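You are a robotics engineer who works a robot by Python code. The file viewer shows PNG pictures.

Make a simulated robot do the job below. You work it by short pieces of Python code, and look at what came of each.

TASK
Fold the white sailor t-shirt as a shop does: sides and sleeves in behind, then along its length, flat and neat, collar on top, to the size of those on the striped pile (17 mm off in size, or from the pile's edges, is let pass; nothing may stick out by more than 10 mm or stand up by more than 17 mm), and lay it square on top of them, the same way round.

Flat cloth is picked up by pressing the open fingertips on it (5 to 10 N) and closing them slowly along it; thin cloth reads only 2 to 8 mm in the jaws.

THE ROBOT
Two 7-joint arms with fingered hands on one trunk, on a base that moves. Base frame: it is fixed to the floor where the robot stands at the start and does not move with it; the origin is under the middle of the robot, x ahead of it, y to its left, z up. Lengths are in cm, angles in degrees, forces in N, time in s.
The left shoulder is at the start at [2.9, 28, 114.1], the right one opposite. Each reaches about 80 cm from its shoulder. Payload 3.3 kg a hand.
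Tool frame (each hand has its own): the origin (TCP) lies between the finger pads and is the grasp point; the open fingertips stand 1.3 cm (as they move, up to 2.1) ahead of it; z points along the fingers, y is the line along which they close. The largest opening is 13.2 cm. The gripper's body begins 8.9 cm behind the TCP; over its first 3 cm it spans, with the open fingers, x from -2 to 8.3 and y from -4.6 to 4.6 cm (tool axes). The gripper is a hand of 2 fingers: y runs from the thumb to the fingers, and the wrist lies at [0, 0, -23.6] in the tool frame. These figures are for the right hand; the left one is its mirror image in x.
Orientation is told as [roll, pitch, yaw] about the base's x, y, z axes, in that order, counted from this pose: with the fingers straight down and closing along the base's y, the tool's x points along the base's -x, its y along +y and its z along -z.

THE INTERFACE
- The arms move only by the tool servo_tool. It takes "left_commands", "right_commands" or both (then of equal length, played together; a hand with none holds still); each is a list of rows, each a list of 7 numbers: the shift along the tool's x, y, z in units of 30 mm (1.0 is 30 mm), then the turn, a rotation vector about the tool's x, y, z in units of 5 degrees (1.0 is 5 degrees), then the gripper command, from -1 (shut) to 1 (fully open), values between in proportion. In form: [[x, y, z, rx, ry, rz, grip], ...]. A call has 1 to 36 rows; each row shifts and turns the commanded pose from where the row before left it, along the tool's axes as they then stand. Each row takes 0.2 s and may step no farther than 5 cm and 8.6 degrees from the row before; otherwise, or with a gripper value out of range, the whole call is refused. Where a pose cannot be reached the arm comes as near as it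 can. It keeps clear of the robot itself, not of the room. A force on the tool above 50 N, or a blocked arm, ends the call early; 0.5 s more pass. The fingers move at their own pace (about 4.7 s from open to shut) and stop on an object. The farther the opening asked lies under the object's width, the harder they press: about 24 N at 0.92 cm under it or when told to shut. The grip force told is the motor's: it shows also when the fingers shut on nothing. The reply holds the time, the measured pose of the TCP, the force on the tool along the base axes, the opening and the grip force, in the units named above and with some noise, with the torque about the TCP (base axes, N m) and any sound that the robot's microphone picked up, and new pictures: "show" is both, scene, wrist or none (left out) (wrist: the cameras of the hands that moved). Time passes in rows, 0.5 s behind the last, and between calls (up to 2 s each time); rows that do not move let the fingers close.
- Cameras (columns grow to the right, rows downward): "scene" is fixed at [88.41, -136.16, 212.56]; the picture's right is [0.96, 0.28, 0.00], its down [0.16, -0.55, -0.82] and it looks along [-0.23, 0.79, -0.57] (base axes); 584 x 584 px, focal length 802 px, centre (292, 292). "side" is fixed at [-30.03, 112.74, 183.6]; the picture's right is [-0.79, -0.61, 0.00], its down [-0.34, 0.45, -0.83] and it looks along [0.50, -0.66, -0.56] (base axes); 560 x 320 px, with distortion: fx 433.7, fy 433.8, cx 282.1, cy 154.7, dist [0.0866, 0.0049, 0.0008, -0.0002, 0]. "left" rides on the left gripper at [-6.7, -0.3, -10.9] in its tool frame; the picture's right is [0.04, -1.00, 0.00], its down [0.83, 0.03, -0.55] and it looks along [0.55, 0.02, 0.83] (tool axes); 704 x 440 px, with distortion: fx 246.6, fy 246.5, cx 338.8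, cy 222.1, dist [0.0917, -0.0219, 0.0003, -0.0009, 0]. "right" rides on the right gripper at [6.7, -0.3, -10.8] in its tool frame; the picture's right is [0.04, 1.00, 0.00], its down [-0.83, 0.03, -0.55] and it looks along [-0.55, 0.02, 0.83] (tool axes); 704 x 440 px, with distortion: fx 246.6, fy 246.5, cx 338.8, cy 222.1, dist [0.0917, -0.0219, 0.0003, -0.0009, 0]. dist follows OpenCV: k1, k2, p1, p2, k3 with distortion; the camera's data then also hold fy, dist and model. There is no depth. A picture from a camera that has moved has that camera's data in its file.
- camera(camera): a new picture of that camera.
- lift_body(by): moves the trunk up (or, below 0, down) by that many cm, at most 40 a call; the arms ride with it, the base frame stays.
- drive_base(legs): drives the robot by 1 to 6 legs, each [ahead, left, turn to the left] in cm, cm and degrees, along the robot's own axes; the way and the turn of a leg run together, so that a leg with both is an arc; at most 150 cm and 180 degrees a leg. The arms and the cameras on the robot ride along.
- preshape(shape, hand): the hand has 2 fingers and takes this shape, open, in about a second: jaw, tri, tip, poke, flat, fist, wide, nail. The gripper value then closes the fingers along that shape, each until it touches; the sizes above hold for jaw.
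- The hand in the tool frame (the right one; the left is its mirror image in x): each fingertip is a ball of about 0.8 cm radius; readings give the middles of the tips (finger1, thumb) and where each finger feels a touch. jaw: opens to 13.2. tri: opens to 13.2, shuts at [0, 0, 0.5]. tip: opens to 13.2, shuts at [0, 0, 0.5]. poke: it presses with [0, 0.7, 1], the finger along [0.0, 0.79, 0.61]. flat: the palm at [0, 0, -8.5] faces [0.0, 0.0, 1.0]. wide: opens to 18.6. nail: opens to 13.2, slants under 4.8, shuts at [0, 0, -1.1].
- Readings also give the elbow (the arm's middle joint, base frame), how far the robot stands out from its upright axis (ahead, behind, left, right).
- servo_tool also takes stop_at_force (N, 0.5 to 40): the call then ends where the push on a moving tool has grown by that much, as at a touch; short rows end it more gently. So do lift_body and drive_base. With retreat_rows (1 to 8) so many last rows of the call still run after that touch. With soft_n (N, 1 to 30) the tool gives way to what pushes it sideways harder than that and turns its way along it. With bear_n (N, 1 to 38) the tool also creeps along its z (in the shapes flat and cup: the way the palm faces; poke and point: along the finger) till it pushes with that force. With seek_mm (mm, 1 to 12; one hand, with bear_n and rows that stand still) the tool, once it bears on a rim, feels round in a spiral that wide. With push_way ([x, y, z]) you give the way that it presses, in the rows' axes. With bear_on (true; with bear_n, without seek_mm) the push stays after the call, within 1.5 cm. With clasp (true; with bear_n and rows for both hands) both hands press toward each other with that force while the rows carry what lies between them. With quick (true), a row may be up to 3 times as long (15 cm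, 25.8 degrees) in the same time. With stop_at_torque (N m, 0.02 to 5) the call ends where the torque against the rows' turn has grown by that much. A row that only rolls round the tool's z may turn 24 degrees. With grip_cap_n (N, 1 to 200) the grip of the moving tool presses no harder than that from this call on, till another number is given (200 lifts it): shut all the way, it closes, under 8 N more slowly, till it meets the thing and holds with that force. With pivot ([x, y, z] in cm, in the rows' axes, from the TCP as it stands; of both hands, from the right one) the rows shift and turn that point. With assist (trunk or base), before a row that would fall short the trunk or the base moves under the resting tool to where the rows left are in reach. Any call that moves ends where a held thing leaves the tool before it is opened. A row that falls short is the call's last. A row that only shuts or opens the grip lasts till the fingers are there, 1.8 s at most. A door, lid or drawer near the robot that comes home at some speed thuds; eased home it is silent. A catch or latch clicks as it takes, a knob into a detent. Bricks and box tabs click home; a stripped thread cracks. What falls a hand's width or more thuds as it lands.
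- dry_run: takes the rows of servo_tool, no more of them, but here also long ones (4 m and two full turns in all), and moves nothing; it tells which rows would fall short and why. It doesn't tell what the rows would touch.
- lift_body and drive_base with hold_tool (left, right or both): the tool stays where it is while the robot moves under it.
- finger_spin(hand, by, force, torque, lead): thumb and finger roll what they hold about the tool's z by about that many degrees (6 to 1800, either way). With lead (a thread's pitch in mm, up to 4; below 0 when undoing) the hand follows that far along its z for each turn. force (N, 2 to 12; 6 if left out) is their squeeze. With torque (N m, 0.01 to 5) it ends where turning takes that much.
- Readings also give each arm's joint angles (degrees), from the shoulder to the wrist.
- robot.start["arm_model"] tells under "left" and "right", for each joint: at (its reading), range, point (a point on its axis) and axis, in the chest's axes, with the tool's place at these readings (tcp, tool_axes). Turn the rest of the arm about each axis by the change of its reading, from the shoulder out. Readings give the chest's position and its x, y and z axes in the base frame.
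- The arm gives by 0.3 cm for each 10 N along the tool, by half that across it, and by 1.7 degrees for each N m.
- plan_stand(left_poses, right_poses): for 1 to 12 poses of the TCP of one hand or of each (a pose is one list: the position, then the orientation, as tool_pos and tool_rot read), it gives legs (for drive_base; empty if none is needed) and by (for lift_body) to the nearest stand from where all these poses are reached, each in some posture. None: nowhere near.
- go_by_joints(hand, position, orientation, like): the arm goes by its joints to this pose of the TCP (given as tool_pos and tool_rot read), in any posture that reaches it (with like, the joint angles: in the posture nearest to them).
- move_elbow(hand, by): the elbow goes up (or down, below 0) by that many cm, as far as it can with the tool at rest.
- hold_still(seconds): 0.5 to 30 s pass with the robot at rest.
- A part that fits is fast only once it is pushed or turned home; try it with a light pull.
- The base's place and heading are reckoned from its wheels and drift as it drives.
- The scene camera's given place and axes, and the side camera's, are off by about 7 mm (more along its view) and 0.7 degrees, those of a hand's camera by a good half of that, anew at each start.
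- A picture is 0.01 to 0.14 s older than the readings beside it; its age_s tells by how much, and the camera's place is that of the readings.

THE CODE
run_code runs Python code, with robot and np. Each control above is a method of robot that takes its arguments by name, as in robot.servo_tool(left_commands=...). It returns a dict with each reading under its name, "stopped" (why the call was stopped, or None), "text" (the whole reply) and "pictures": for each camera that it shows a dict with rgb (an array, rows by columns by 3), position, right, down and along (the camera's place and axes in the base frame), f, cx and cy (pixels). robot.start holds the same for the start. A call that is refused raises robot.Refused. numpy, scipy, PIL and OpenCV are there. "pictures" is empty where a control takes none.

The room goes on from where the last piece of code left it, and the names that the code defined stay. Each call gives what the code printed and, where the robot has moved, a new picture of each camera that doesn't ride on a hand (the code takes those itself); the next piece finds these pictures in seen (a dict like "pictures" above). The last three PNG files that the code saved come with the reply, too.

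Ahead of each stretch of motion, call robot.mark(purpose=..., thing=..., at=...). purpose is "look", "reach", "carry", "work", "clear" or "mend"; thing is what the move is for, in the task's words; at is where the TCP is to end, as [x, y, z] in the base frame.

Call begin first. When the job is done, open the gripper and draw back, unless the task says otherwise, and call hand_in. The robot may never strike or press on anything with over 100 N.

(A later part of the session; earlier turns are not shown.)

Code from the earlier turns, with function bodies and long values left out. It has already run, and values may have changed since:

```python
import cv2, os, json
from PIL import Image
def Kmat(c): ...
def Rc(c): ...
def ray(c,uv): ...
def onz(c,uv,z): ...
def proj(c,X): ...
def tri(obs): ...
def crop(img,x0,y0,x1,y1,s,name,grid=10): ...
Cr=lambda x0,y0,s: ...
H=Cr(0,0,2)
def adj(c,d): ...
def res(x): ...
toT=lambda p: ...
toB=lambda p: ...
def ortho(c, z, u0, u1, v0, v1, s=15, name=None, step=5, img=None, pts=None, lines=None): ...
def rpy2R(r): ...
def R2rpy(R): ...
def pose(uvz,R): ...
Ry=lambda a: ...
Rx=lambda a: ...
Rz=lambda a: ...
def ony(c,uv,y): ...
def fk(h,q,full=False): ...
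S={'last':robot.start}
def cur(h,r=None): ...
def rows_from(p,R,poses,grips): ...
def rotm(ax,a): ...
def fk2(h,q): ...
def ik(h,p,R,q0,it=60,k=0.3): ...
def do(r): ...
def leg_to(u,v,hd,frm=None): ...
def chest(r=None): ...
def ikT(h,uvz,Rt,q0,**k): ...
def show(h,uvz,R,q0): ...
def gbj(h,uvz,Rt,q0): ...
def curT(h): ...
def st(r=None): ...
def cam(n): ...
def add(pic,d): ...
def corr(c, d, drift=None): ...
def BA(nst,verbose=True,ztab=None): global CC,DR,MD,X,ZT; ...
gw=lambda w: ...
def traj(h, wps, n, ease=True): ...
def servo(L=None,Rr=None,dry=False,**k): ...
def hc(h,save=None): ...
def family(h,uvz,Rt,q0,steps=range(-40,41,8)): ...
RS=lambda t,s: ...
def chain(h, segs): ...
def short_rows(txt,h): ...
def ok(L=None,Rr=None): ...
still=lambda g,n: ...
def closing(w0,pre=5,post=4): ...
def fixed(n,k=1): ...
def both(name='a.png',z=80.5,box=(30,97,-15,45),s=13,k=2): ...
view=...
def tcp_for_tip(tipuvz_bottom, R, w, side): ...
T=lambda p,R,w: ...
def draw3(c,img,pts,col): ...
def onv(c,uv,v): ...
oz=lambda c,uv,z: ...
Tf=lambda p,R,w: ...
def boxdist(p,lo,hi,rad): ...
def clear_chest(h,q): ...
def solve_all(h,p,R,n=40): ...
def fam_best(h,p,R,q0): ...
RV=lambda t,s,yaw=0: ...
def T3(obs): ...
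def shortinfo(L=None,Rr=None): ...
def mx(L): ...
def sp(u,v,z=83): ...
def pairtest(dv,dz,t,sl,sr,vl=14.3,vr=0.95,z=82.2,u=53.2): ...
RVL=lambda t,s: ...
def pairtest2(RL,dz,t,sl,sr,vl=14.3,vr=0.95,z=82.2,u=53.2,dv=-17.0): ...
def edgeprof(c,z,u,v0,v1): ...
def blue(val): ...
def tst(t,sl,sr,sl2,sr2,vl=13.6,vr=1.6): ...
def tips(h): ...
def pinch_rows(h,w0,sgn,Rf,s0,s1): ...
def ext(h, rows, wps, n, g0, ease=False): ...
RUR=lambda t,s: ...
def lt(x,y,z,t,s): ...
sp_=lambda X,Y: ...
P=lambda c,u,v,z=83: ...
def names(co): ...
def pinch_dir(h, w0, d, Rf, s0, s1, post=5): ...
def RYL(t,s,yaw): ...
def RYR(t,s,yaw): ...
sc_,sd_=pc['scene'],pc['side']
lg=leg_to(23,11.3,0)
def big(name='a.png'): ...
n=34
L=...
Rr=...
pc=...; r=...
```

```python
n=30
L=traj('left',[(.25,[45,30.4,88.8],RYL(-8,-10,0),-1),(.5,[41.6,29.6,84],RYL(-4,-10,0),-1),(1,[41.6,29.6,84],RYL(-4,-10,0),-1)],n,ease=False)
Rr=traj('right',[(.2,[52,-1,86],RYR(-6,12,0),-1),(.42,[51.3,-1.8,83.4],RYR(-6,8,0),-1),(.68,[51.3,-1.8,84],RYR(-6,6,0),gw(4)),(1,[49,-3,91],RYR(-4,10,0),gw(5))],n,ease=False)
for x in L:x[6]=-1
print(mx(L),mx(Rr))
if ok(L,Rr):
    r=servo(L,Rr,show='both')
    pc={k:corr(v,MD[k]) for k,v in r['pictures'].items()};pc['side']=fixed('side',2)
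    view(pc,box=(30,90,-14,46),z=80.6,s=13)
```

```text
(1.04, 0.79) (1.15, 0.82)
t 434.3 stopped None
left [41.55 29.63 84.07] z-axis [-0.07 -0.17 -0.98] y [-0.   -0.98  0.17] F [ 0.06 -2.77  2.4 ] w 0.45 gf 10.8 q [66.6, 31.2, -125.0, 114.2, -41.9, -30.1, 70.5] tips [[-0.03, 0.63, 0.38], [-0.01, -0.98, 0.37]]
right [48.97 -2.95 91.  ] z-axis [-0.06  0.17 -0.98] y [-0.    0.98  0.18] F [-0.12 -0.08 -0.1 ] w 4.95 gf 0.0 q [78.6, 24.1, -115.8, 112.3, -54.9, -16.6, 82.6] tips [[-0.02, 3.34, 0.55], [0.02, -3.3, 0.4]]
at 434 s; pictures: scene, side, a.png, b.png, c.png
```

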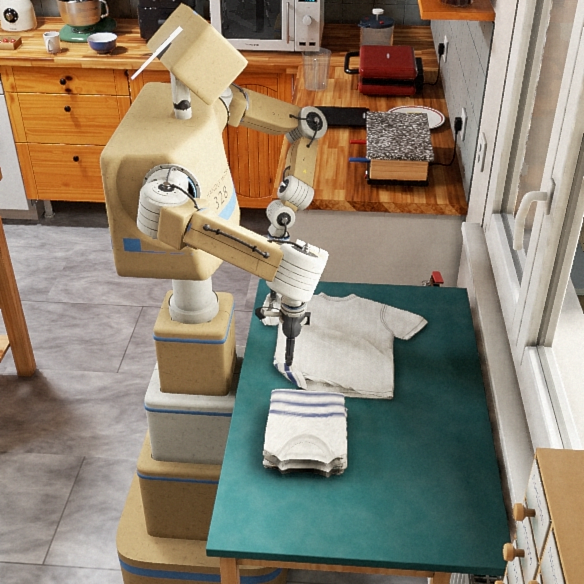

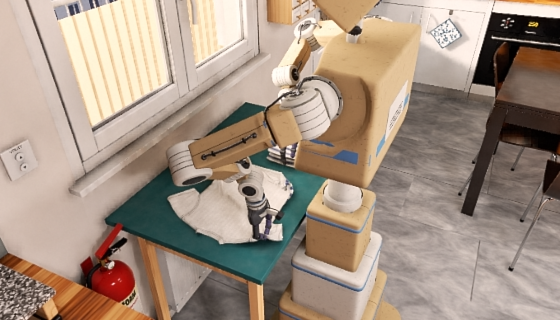

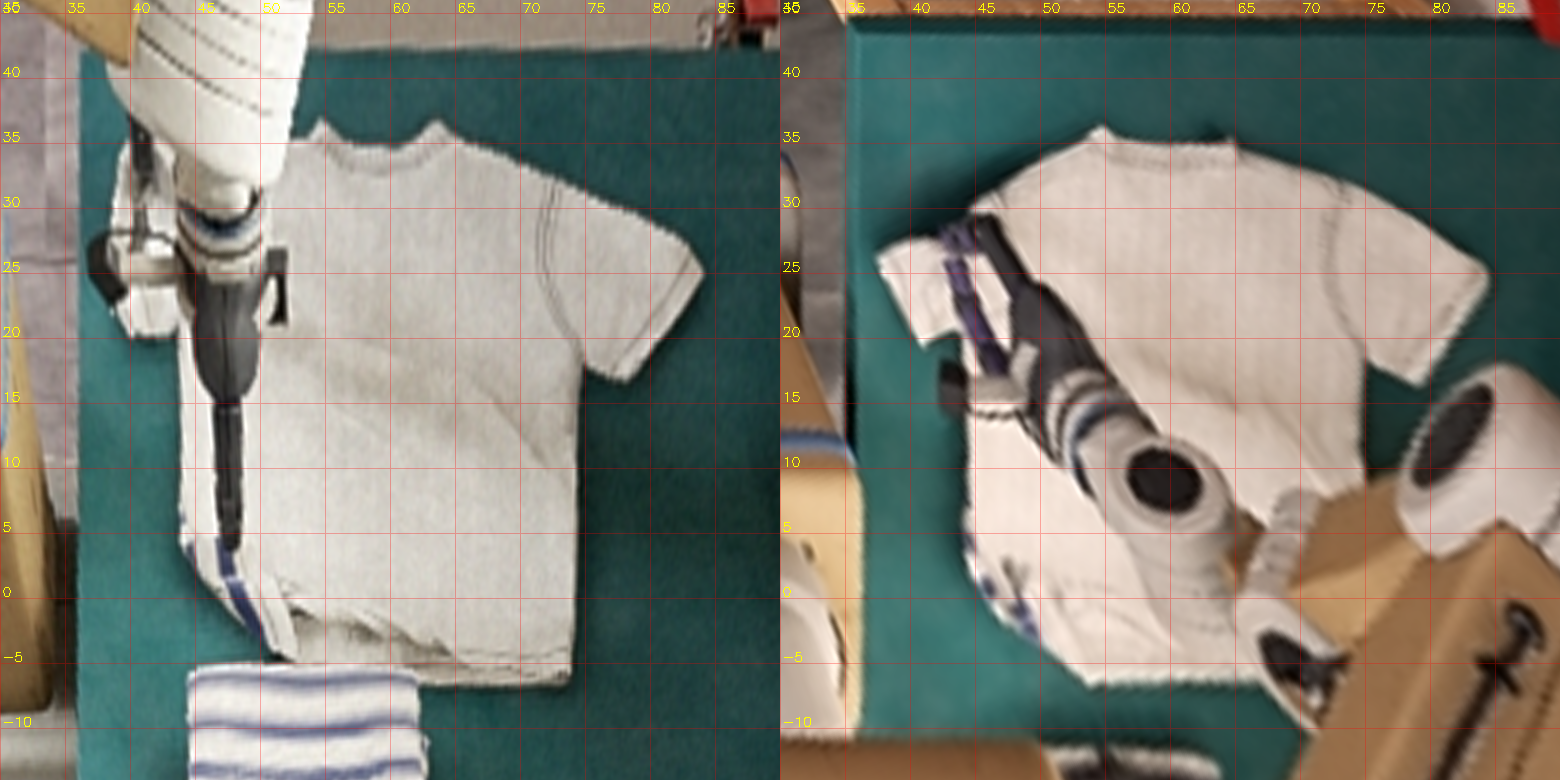

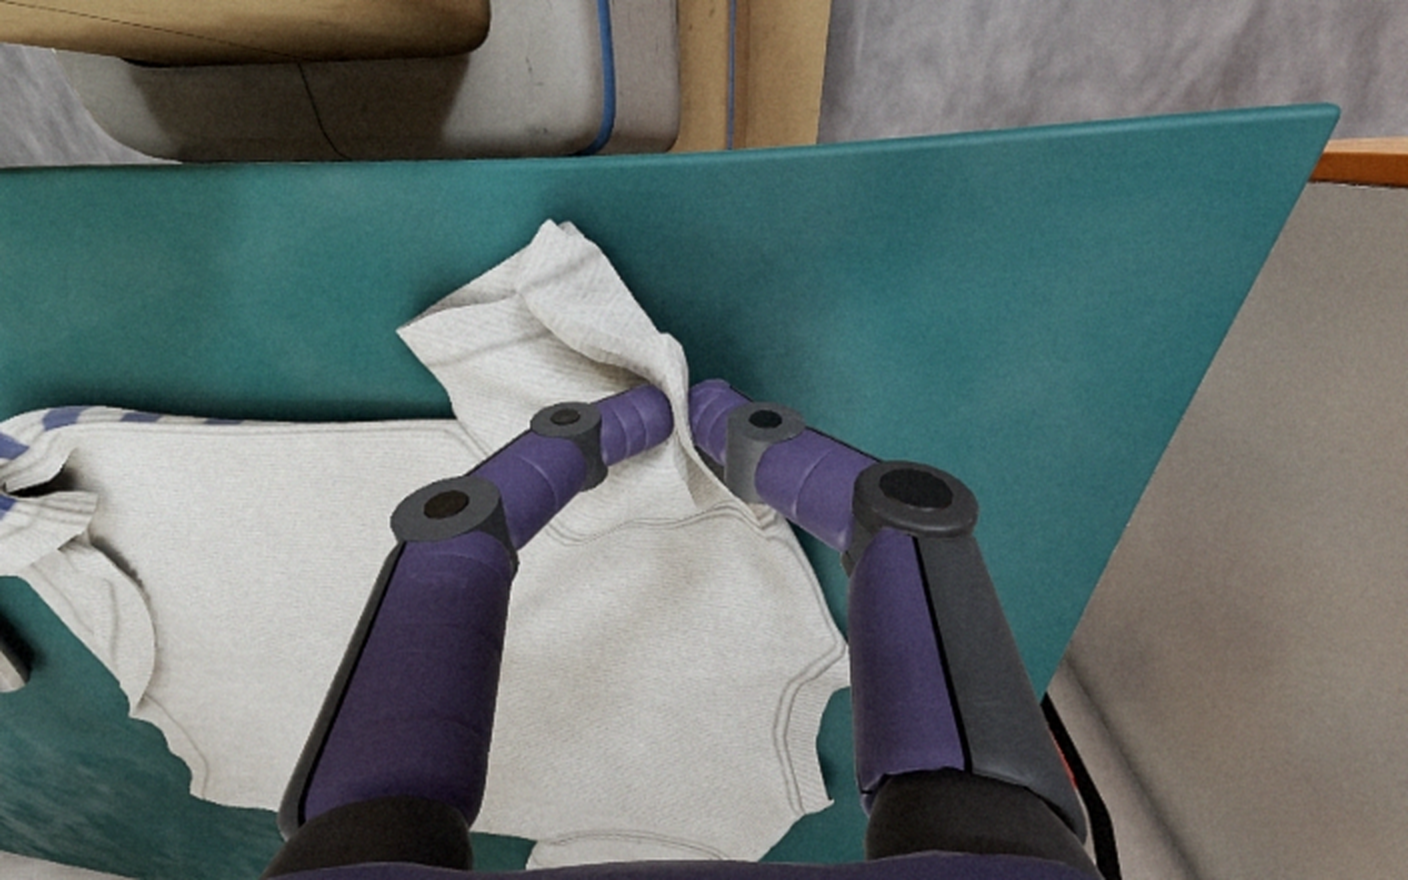

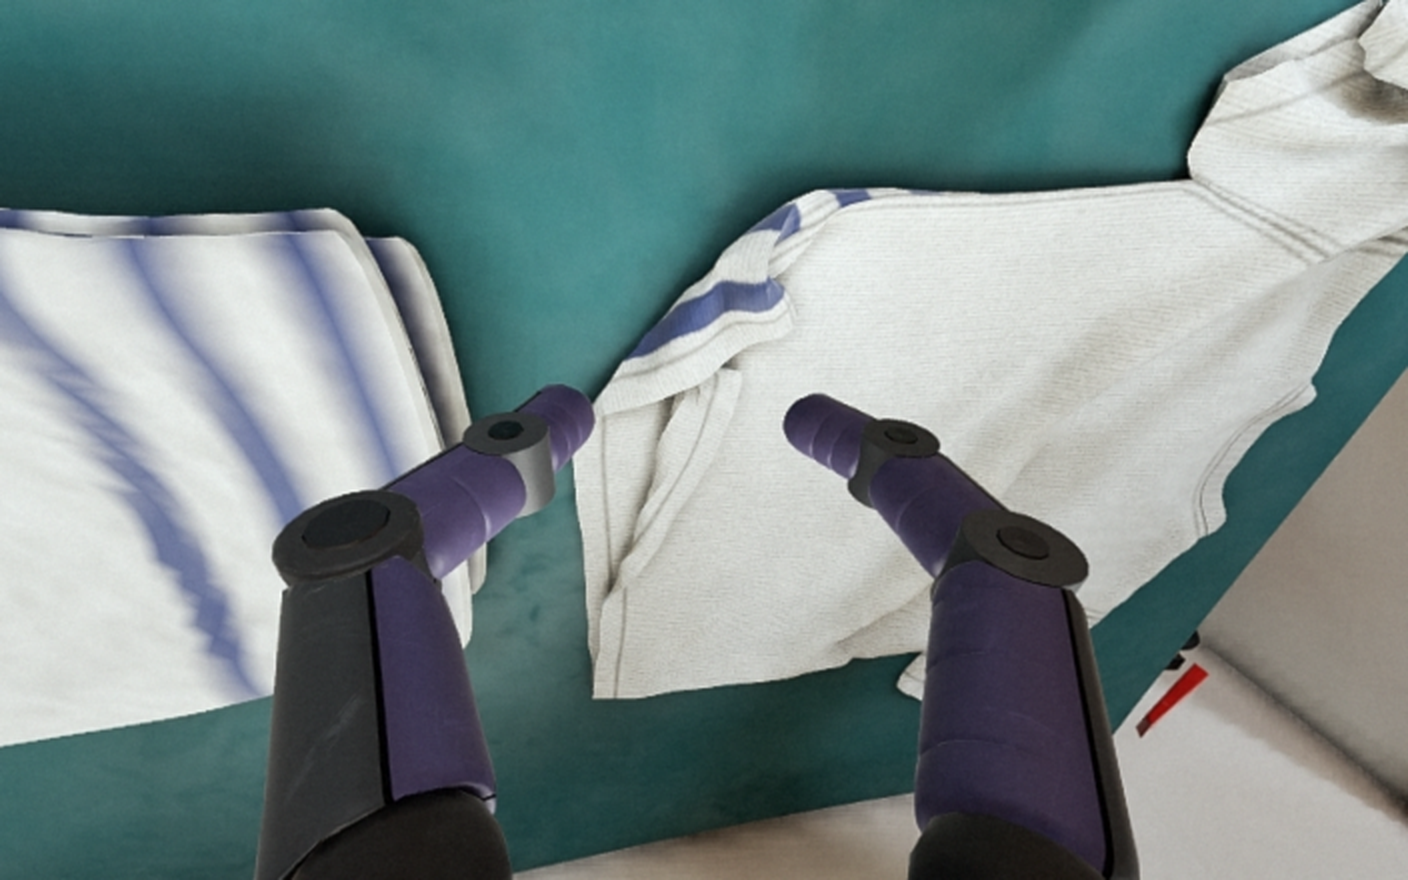

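```python
cl,cr=pc['left'],pc['right']
A=cv2.resize(cr['rgb'][80:320,270:450],(810,1080),interpolation=cv2.INTER_CUBIC)
B=cv2.resize(cl['rgb'][185:385,0:150],(810,1080),interpolation=cv2.INTER_CUBIC)
Image.fromarray(np.hstack([A,B])).save('b.png')
Image.fromarray(np.hstack([ortho(cr,81,40,68,-12,12,28),ortho(pc['scene'],81,40,68,-12,12,28)])).save('a.png')
for n_,a,b in[('tip',(97,494),(793,330)),('stripe end',(8,497),(783,290)),('backhem',(88,535),(738,372)),('seam',(70,447),(815,250))]:
    print(n_,T3([(cl,H(*a)),(cr,H(*b))]))
```

```text
tip (array([48.85,  3.57, 81.16]), [0.63, 0.63])
stripe end (array([47.35,  2.41, 82.64]), [0.05, 0.05])
backhem (array([51.07,  1.33, 81.09]), [0.37, 0.37])
seam (array([45.98,  4.14, 81.1 ]), [0.18, 0.18])
at 434 s; pictures: b.png, a.png
```

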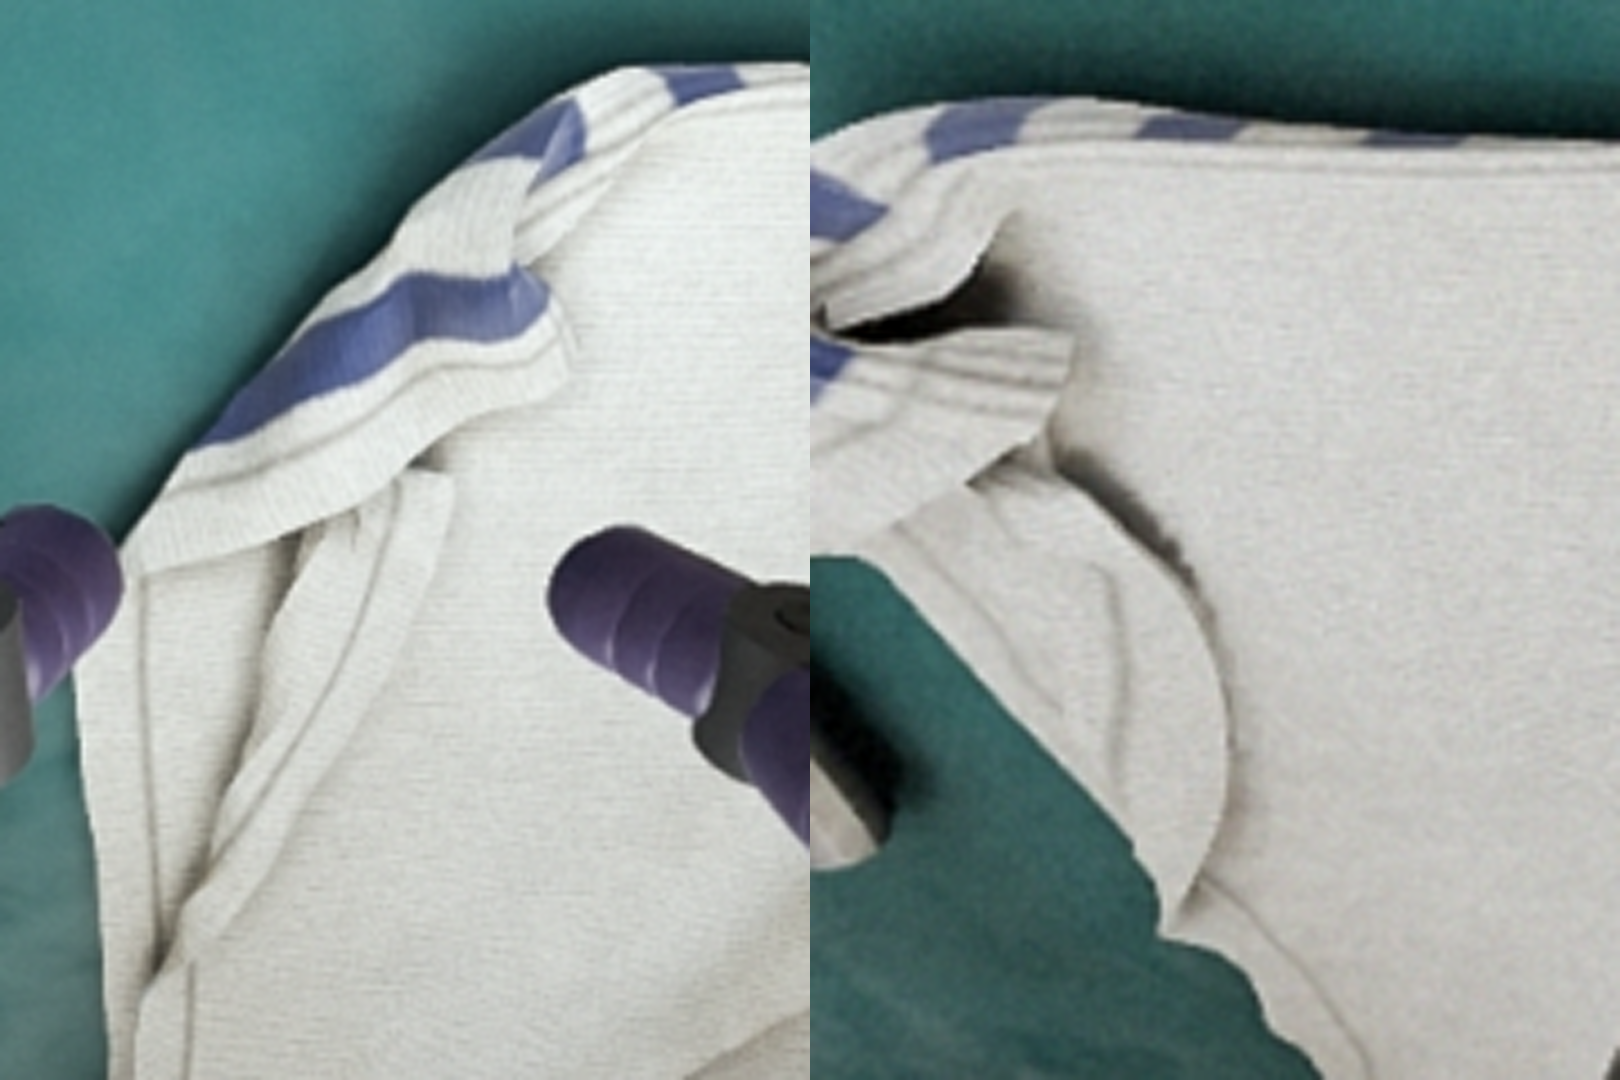

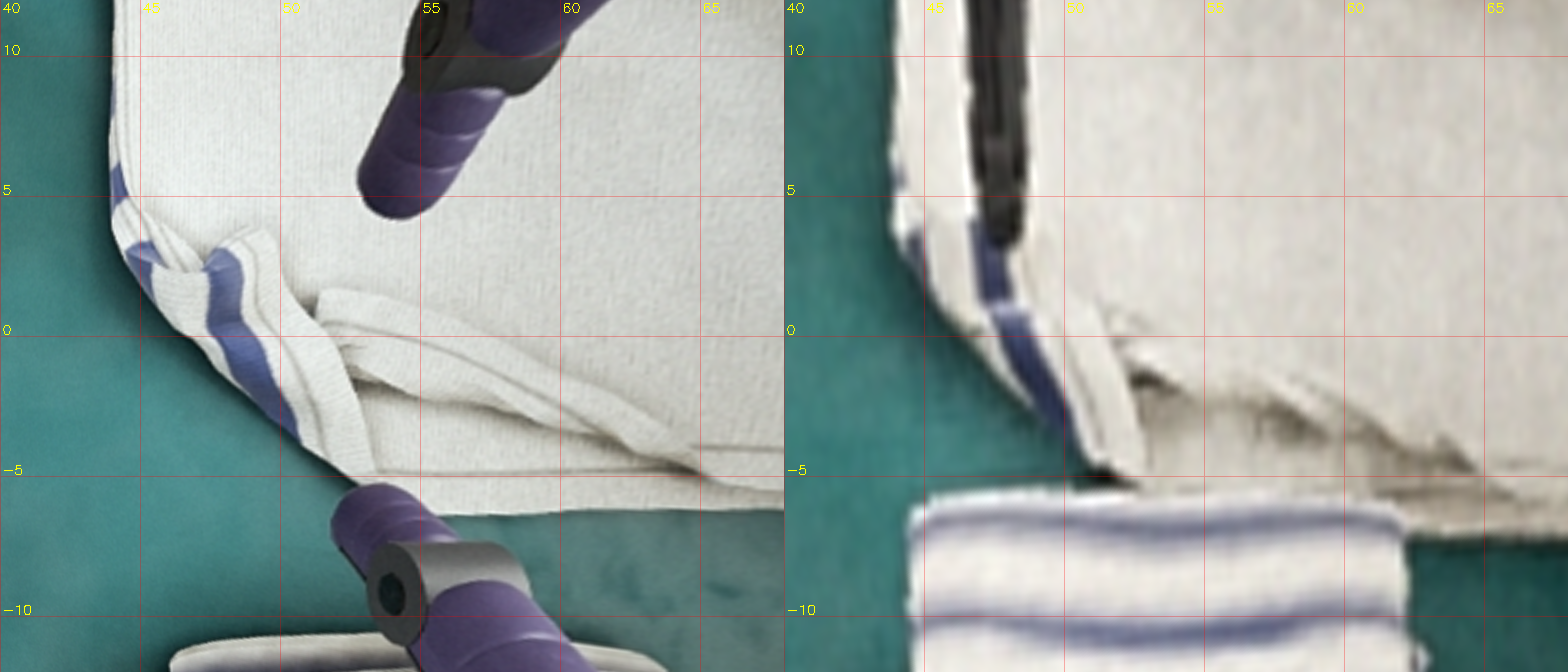

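```python
robot.mark(purpose='mend',thing='hem corner of the white sailor t-shirt',at=list(map(float,toB([49,2.3,82]))))
Rr=traj('right',[(.6,[48.9,2.2,85.5],RYR(-1,5,0),gw(4.3)),(1,[48.9,2.45,82.5],RYR(0,4,0),gw(4.3))],12)+still(gw(4.3),2)
if ok(None,Rr):
    r=servo(None,Rr);t0=toT(r['right_ft_torque']);f0=toT(r['right_force'])
    r=servo(None,still(gw(4.3),7),bear_n=5,show='wrist')
    dF=toT(r['right_force'])-f0;dT=toT(r['right_ft_torque'])-t0;print('dF',dF,'dT',dT,tips('right'))
    Image.fromarray(r['pictures']['right']['rgb']).resize((1408,880),Image.LANCZOS).save('b.png')
    Rr=pinch_dir('right',4.3,[0,-1,0],lambda s:RYR(0,s,0),4,9)
    if dF[2]>2.5 and ok(None,Rr):
        ta=r['t'];r=servo(None,Rr,bear_n=4.5);print(r['t']-ta,len(Rr),tips('right'))
        if r['right_width']<1.8:
            p,_=curT('right')
            Rr=traj('right',[(1,p+[-.8,-1,3.3],RYR(0,9,-10),-1)],6)
            r=servo(None,Rr,show='both')
            pc={k:corr(v,MD[k]) for k,v in r['pictures'].items()};pc['side']=fixed('side',1)
            view(pc,box=(36,70,-14,20),z=81,s=20)
```

```text
t 437.2 stopped None
left [41.55 29.68 84.06] z-axis [-0.07 -0.17 -0.98] y [-0.   -0.98  0.17] F [-0.02 -2.65  2.5 ] w 0.45 gf 10.5 q [66.5, 31.1, -125.1, 114.1, -41.8, -30.1, 70.3] tips [[-0.03, 0.63, 0.38], [-0.01, -0.98, 0.37]]
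right [48.87  2.5  82.52] z-axis [-0.    0.07 -1.  ] y [-0.    1.    0.07] F [ 0.18 -0.14 -0.1 ] w 4.26 gf 0.1 q [67.1, 4.6, -120.5, 89.3, -52.8, -22.1, 82.8] tips [[-0.03, 2.92, 0.46], [0.0, -2.96, 0.49]]
left_mean force [0.34, -2.75, 2.41]
right_mean force [0.18, -0.08, -0.08]
t 438.8 stopped None
left [41.55 29.68 84.05] z-axis [-0.07 -0.17 -0.98] y [-0.   -0.98  0.17] F [-0.14 -2.73  2.5 ] w 0.45 gf 10.5 q [66.5, 31.1, -125.1, 114.0, -41.8, -30.0, 70.3] tips [[-0.03, 0.63, 0.38], [-0.01, -0.98, 0.37]]
right [48.88  2.54 81.89] z-axis [-0.    0.07 -1.  ] y [-0.    1.    0.07] F [-0.18 -0.37  4.5 ] w 4.29 gf 0.1 q [66.2, 4.0, -120.9, 87.6, -52.2, -22.0, 81.9] tips [[-0.03, 2.92, 0.46], [0.0, -2.92, 0.43]]
left_mean force [0.43, -2.74, 2.51]
right_mean force [0.1, -0.37, 1.64]
dF [-0.35 -0.24  4.6 ] dT [-0.15 -0.01 -0.02] [array([48.9 ,  5.49, 81.63]), array([48.88, -0.34, 81.26])]
t 443.6 stopped None
left [41.55 29.66 84.07] z-axis [-0.07 -0.17 -0.98] y [-0.   -0.98  0.17] F [-0.14 -2.73  2.4 ] w 0.45 gf 10.9 q [66.5, 31.1, -125.0, 114.0, -41.8, -30.0, 70.3] tips [[-0.03, 0.63, 0.38], [-0.01, -0.98, 0.37]]
right [48.88  1.19 81.53] z-axis [ 0.    0.16 -0.99] y [0.   0.99 0.16] F [-0.59 -0.39  4.5 ] w 1.2 gf 23.5 q [65.7, 11.6, -121.7, 92.0, -44.1, -23.2, 75.4] tips [[-0.03, 0.71, 0.18], [0.07, -0.89, 0.15]]
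left_mean force [0.33, -2.79, 2.5]
right_mean force [-0.47, -0.46, 4.67]
4.800000000000011 23 [array([48.91,  1.92, 81.46]), array([48.81,  0.34, 81.24])]
t 445.2 stopped None
left [41.56 29.65 84.07] z-axis [-0.07 -0.17 -0.98] y [-0.   -0.98  0.17] F [-0.37 -2.88  2.6 ] w 0.45 gf 10.7 q [66.5, 31.2, -125.1, 114.1, -41.8, -30.1, 70.3] tips [[-0.03, 0.63, 0.38], [-0.01, -0.98, 0.37]]
right [48.11  0.15 84.7 ] z-axis [ 0.    0.16 -0.99] y [0.17 0.97 0.15] F [ 0.02  0.1  -0.1 ] w 1.14 gf 23.9 q [67.8, 16.0, -117.6, 101.4, -50.3, -26.3, 88.9] tips [[-0.03, 0.71, 0.18], [0.07, -0.89, 0.15]]
at 446 s; pictures: scene, side, b.png, a.png, c.png
```

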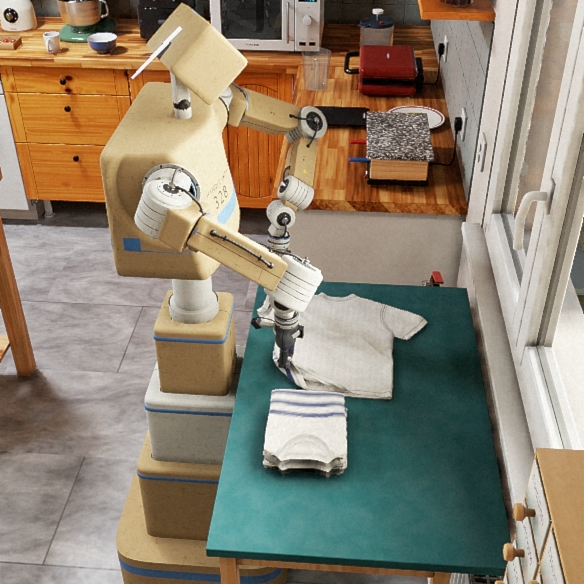

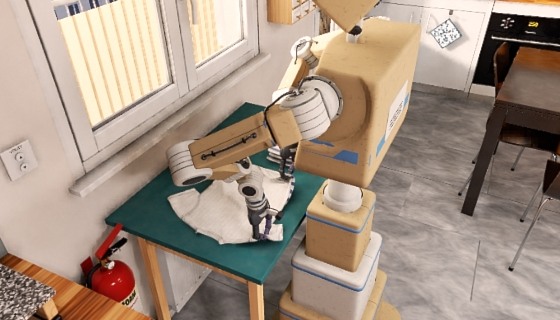

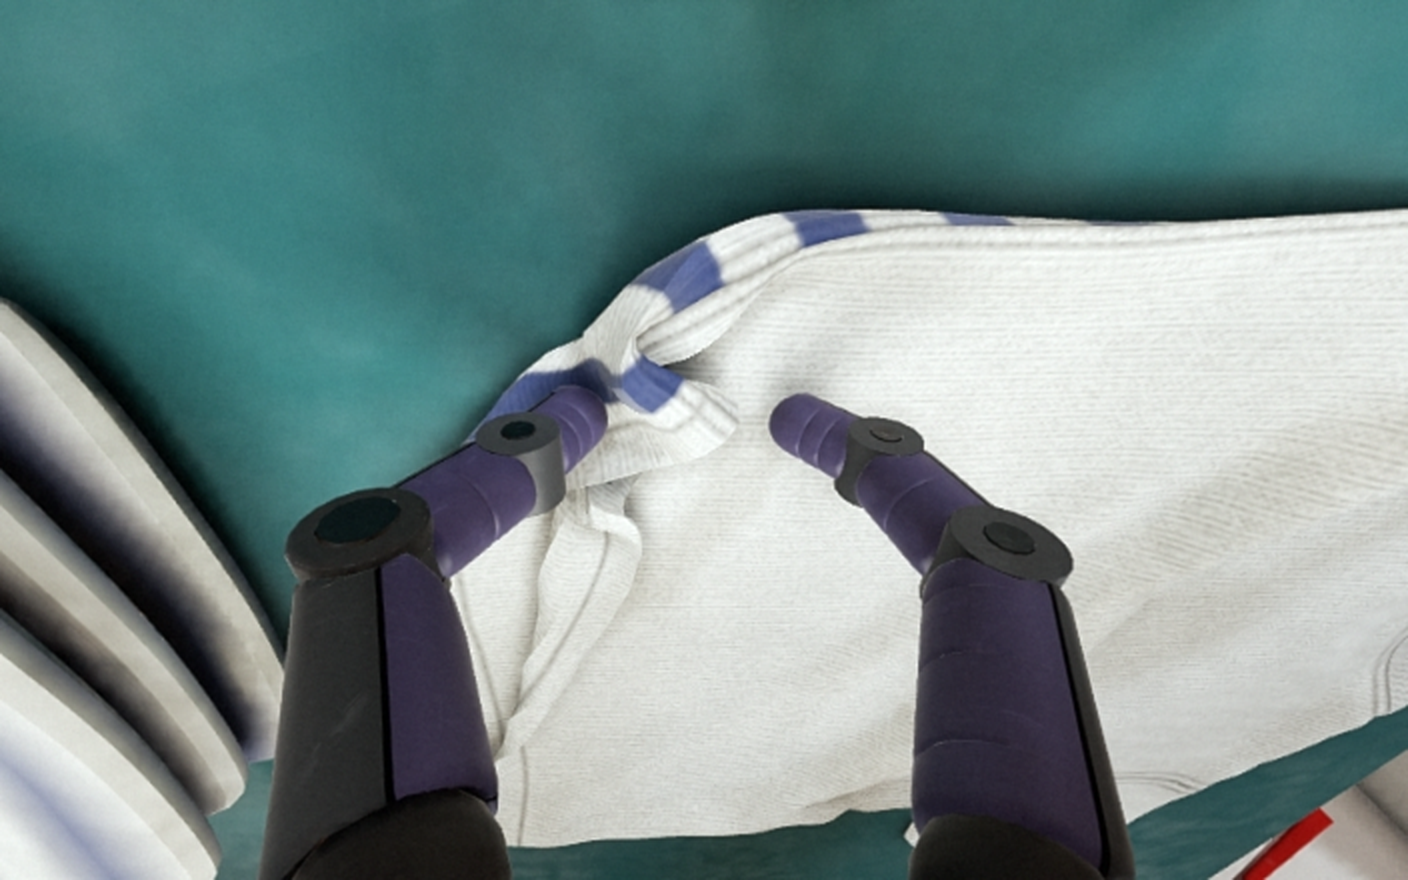

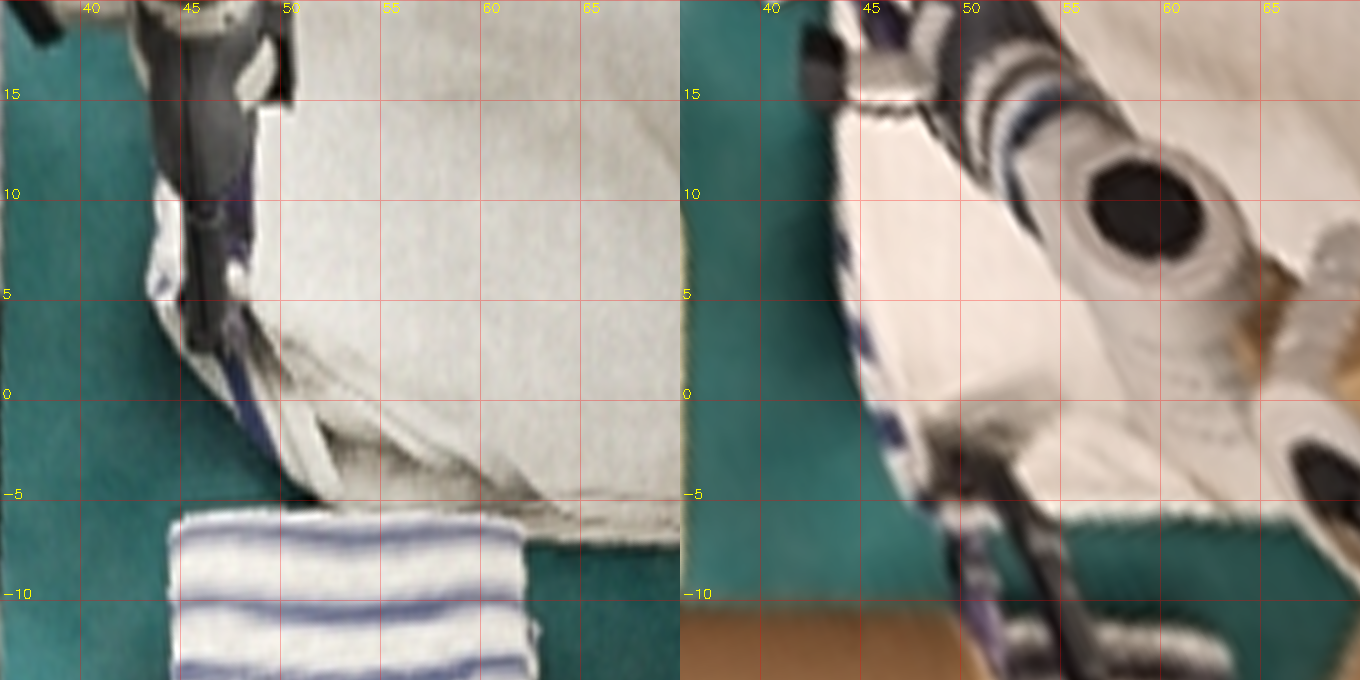

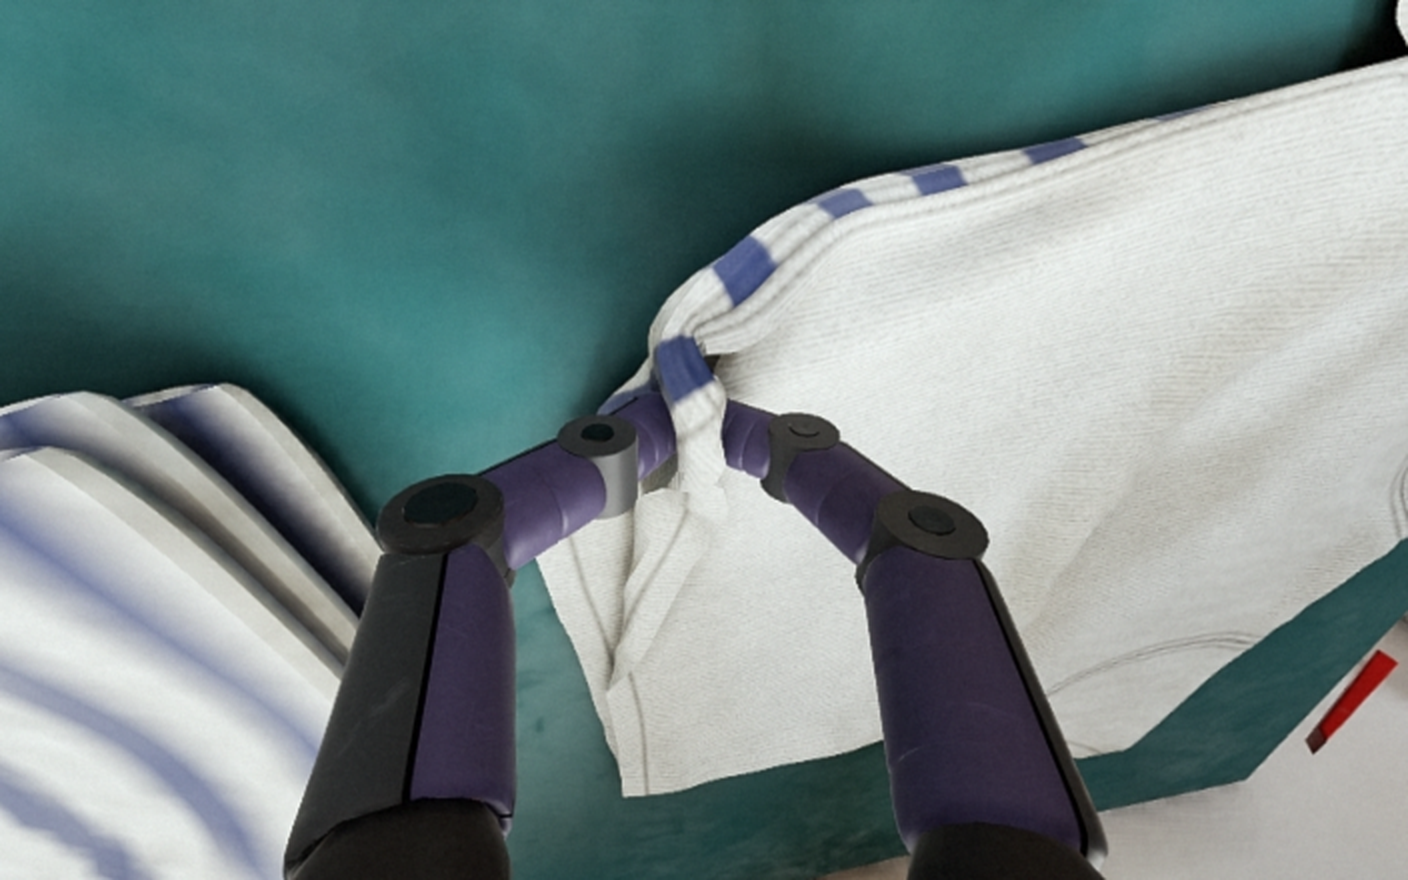

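```python
Rr=traj('right',[(.4,[46,-2.3,86],RYR(-4,10,-30),-1),(1,[42.6,-4.8,84.3],RYR(-10,10,-55),-1)],16)
print(mx(Rr))
if ok(None,Rr):
    r=servo(None,Rr,show='both')
    pc={k:corr(v,MD[k]) for k,v in r['pictures'].items()};pc['side']=fixed('side',1);pc['left']=hc('left')
    view(pc,box=(30,90,-14,46),z=80.6,s=13)
```

```text
(0.73, 4.58)
t 449.2 stopped None
left [41.55 29.61 84.07] z-axis [-0.07 -0.17 -0.98] y [-0.   -0.98  0.17] F [-0.16 -3.33  2.6 ] w 0.45 gf 11.0 q [66.6, 31.1, -125.0, 114.1, -41.8, -30.1, 70.4] tips [[-0.03, 0.63, 0.38], [-0.01, -0.98, 0.37]]
right [42.57 -4.77 84.29] z-axis [-0.17  0.18 -0.97] y [ 0.81  0.59 -0.04] F [ 0.25  0.25 -0.1 ] w 1.14 gf 24.2 q [61.4, 28.4, -111.7, 106.2, -53.8, -21.2, 125.0] tips [[-0.03, 0.71, 0.18], [0.07, -0.89, 0.15]]
at 449 s; pictures: scene, side, a.png, b.png, c.png
```

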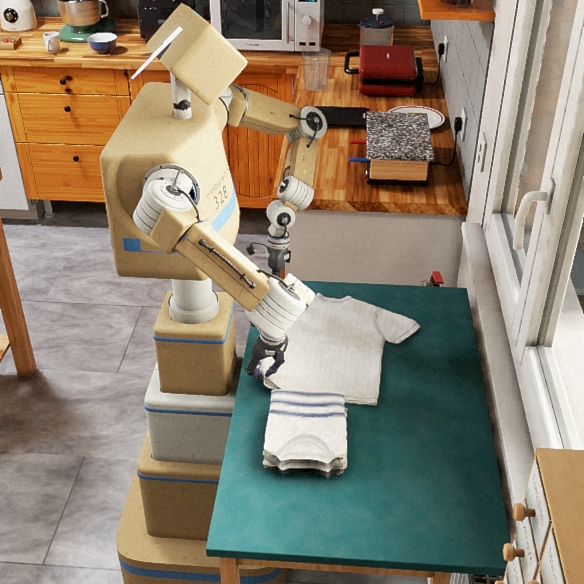

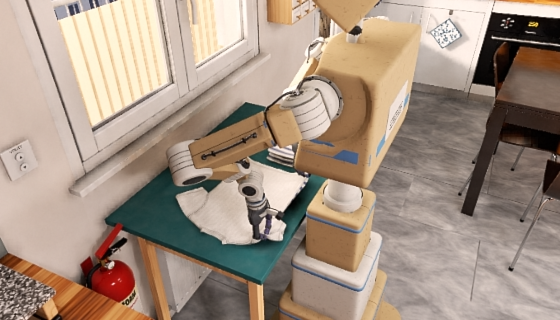

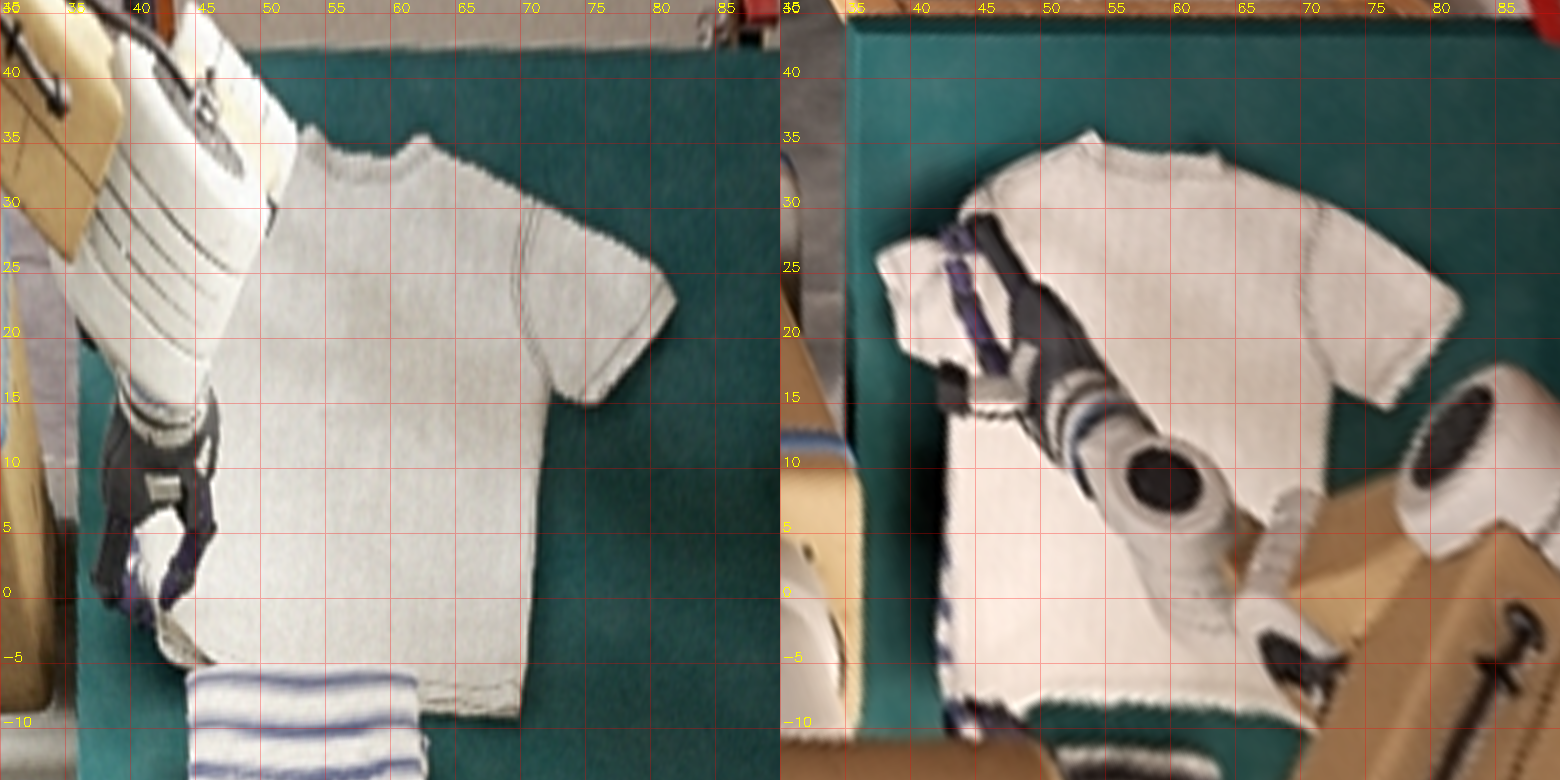

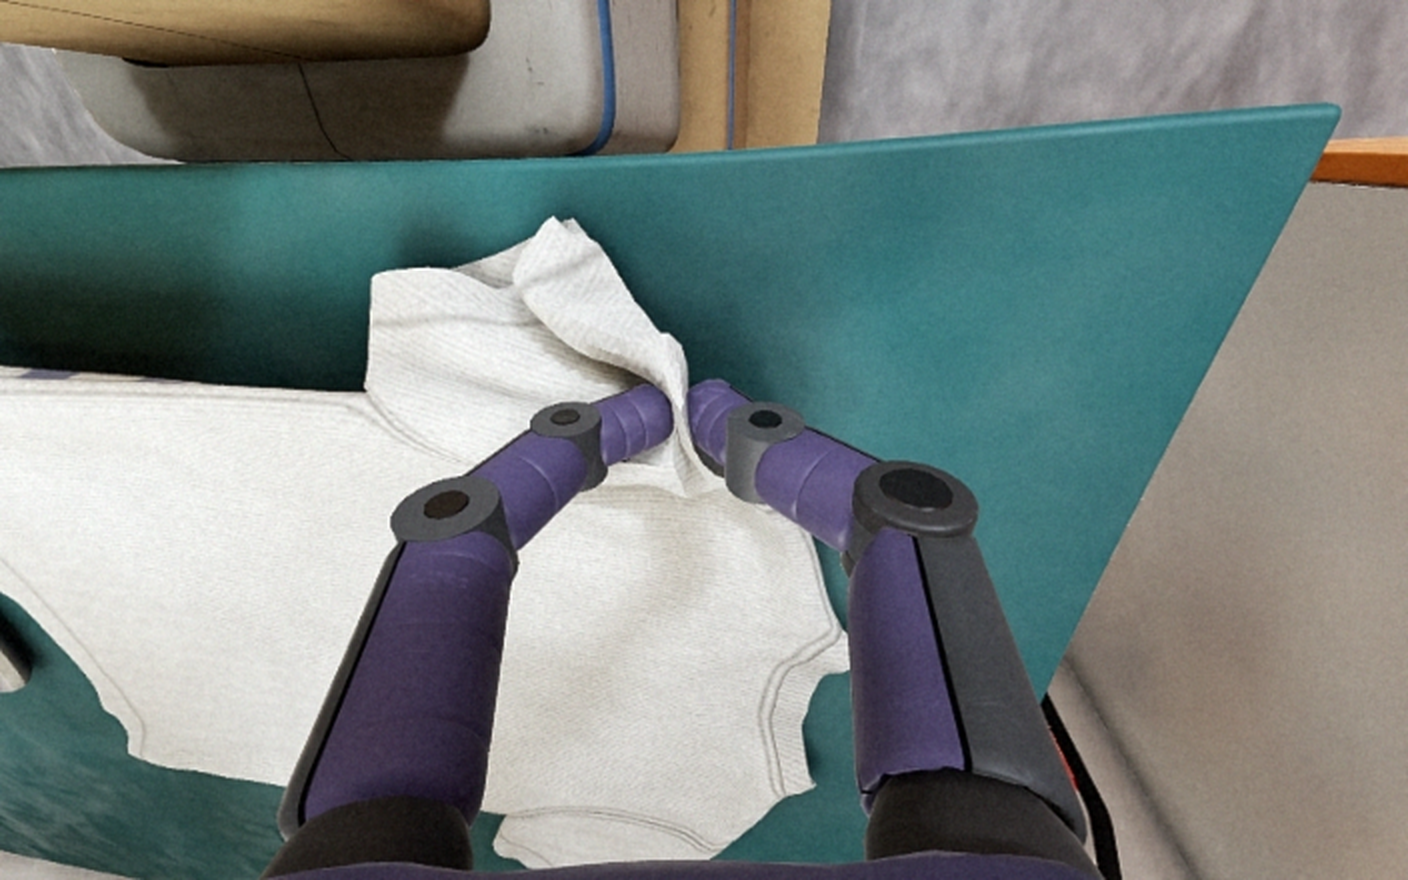

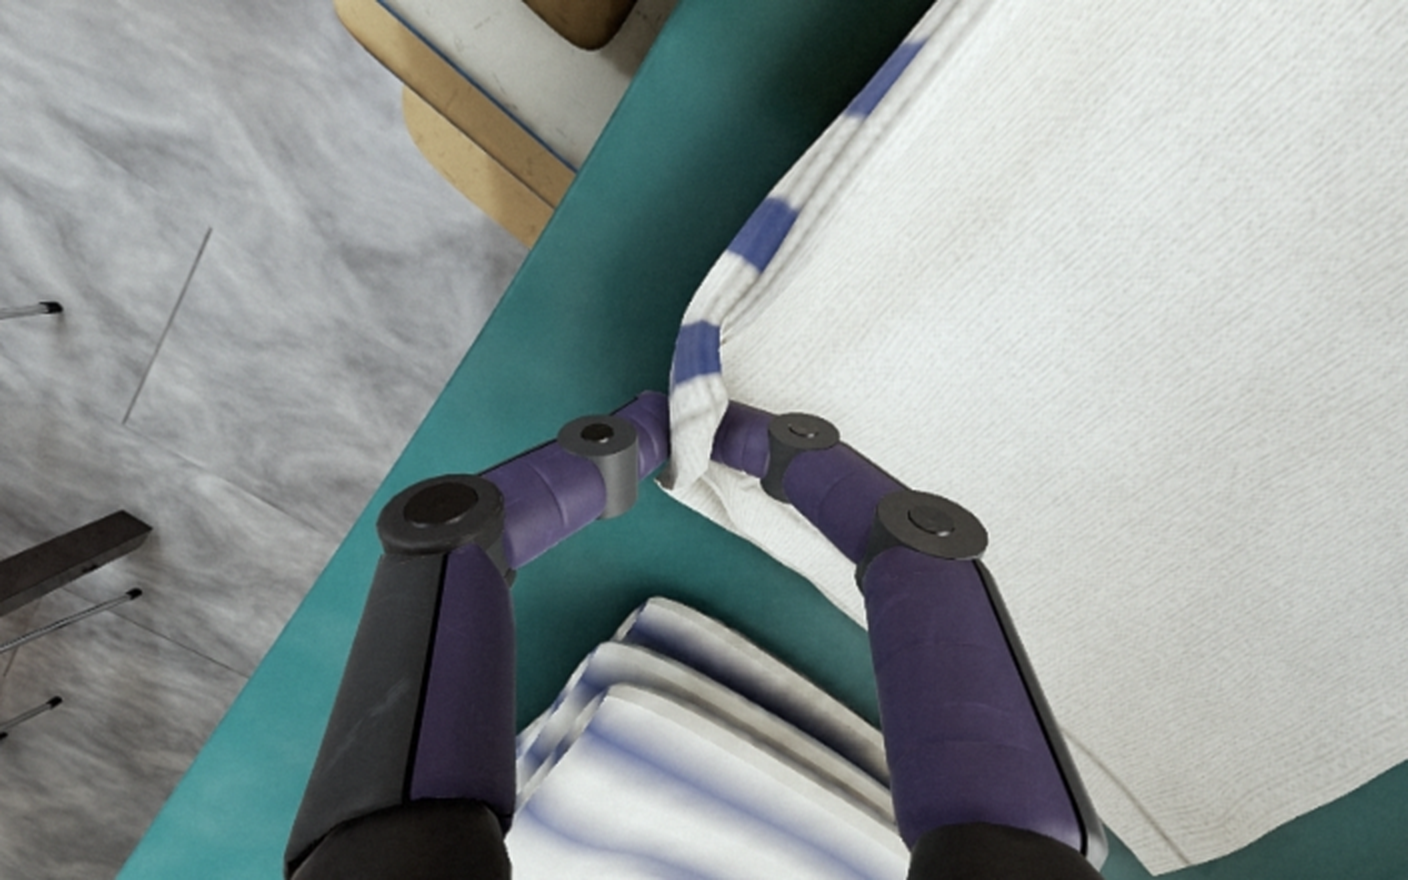

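```python
robot.mark(purpose='work',thing='white sailor t-shirt',at=list(map(float,toB([36.5,30,84]))))
lg=leg_to(18.0,11.3,0)
r=do(robot.drive_base(legs=[lg],hold_tool='right'));st();print(toT(r['chest position']))
pc={'scene':fixed('scene',1),'side':fixed('side',1),'left':hc('left'),'right':hc('right')}
view(pc,box=(30,90,-14,46),z=80.6,s=13)
```

```text
t 451.1 stopped None
left [36.91 29.98 84.06] z-axis [-0.07 -0.17 -0.98] y [-0.01 -0.98  0.17] F [ 0.04 -3.88  2.4 ] w 0.45 gf 10.7 q [66.5, 31.1, -125.0, 113.9, -41.8, -30.0, 70.2] tips [[-0.03, 0.63, 0.38], [-0.01, -0.98, 0.37]]
right [42.67 -4.84 84.29] z-axis [-0.17  0.18 -0.97] y [ 0.81  0.59 -0.04] F [-0.39  0.59 -0.2 ] w 1.14 gf 24.7 q [65.0, 26.8, -111.3, 96.9, -53.6, -12.8, 119.8] tips [[-0.03, 0.71, 0.18], [0.07, -0.89, 0.15]]
[ 18.42  11.43 136.43]
at 451 s; pictures: scene, side, a.png, b.png, c.png
```

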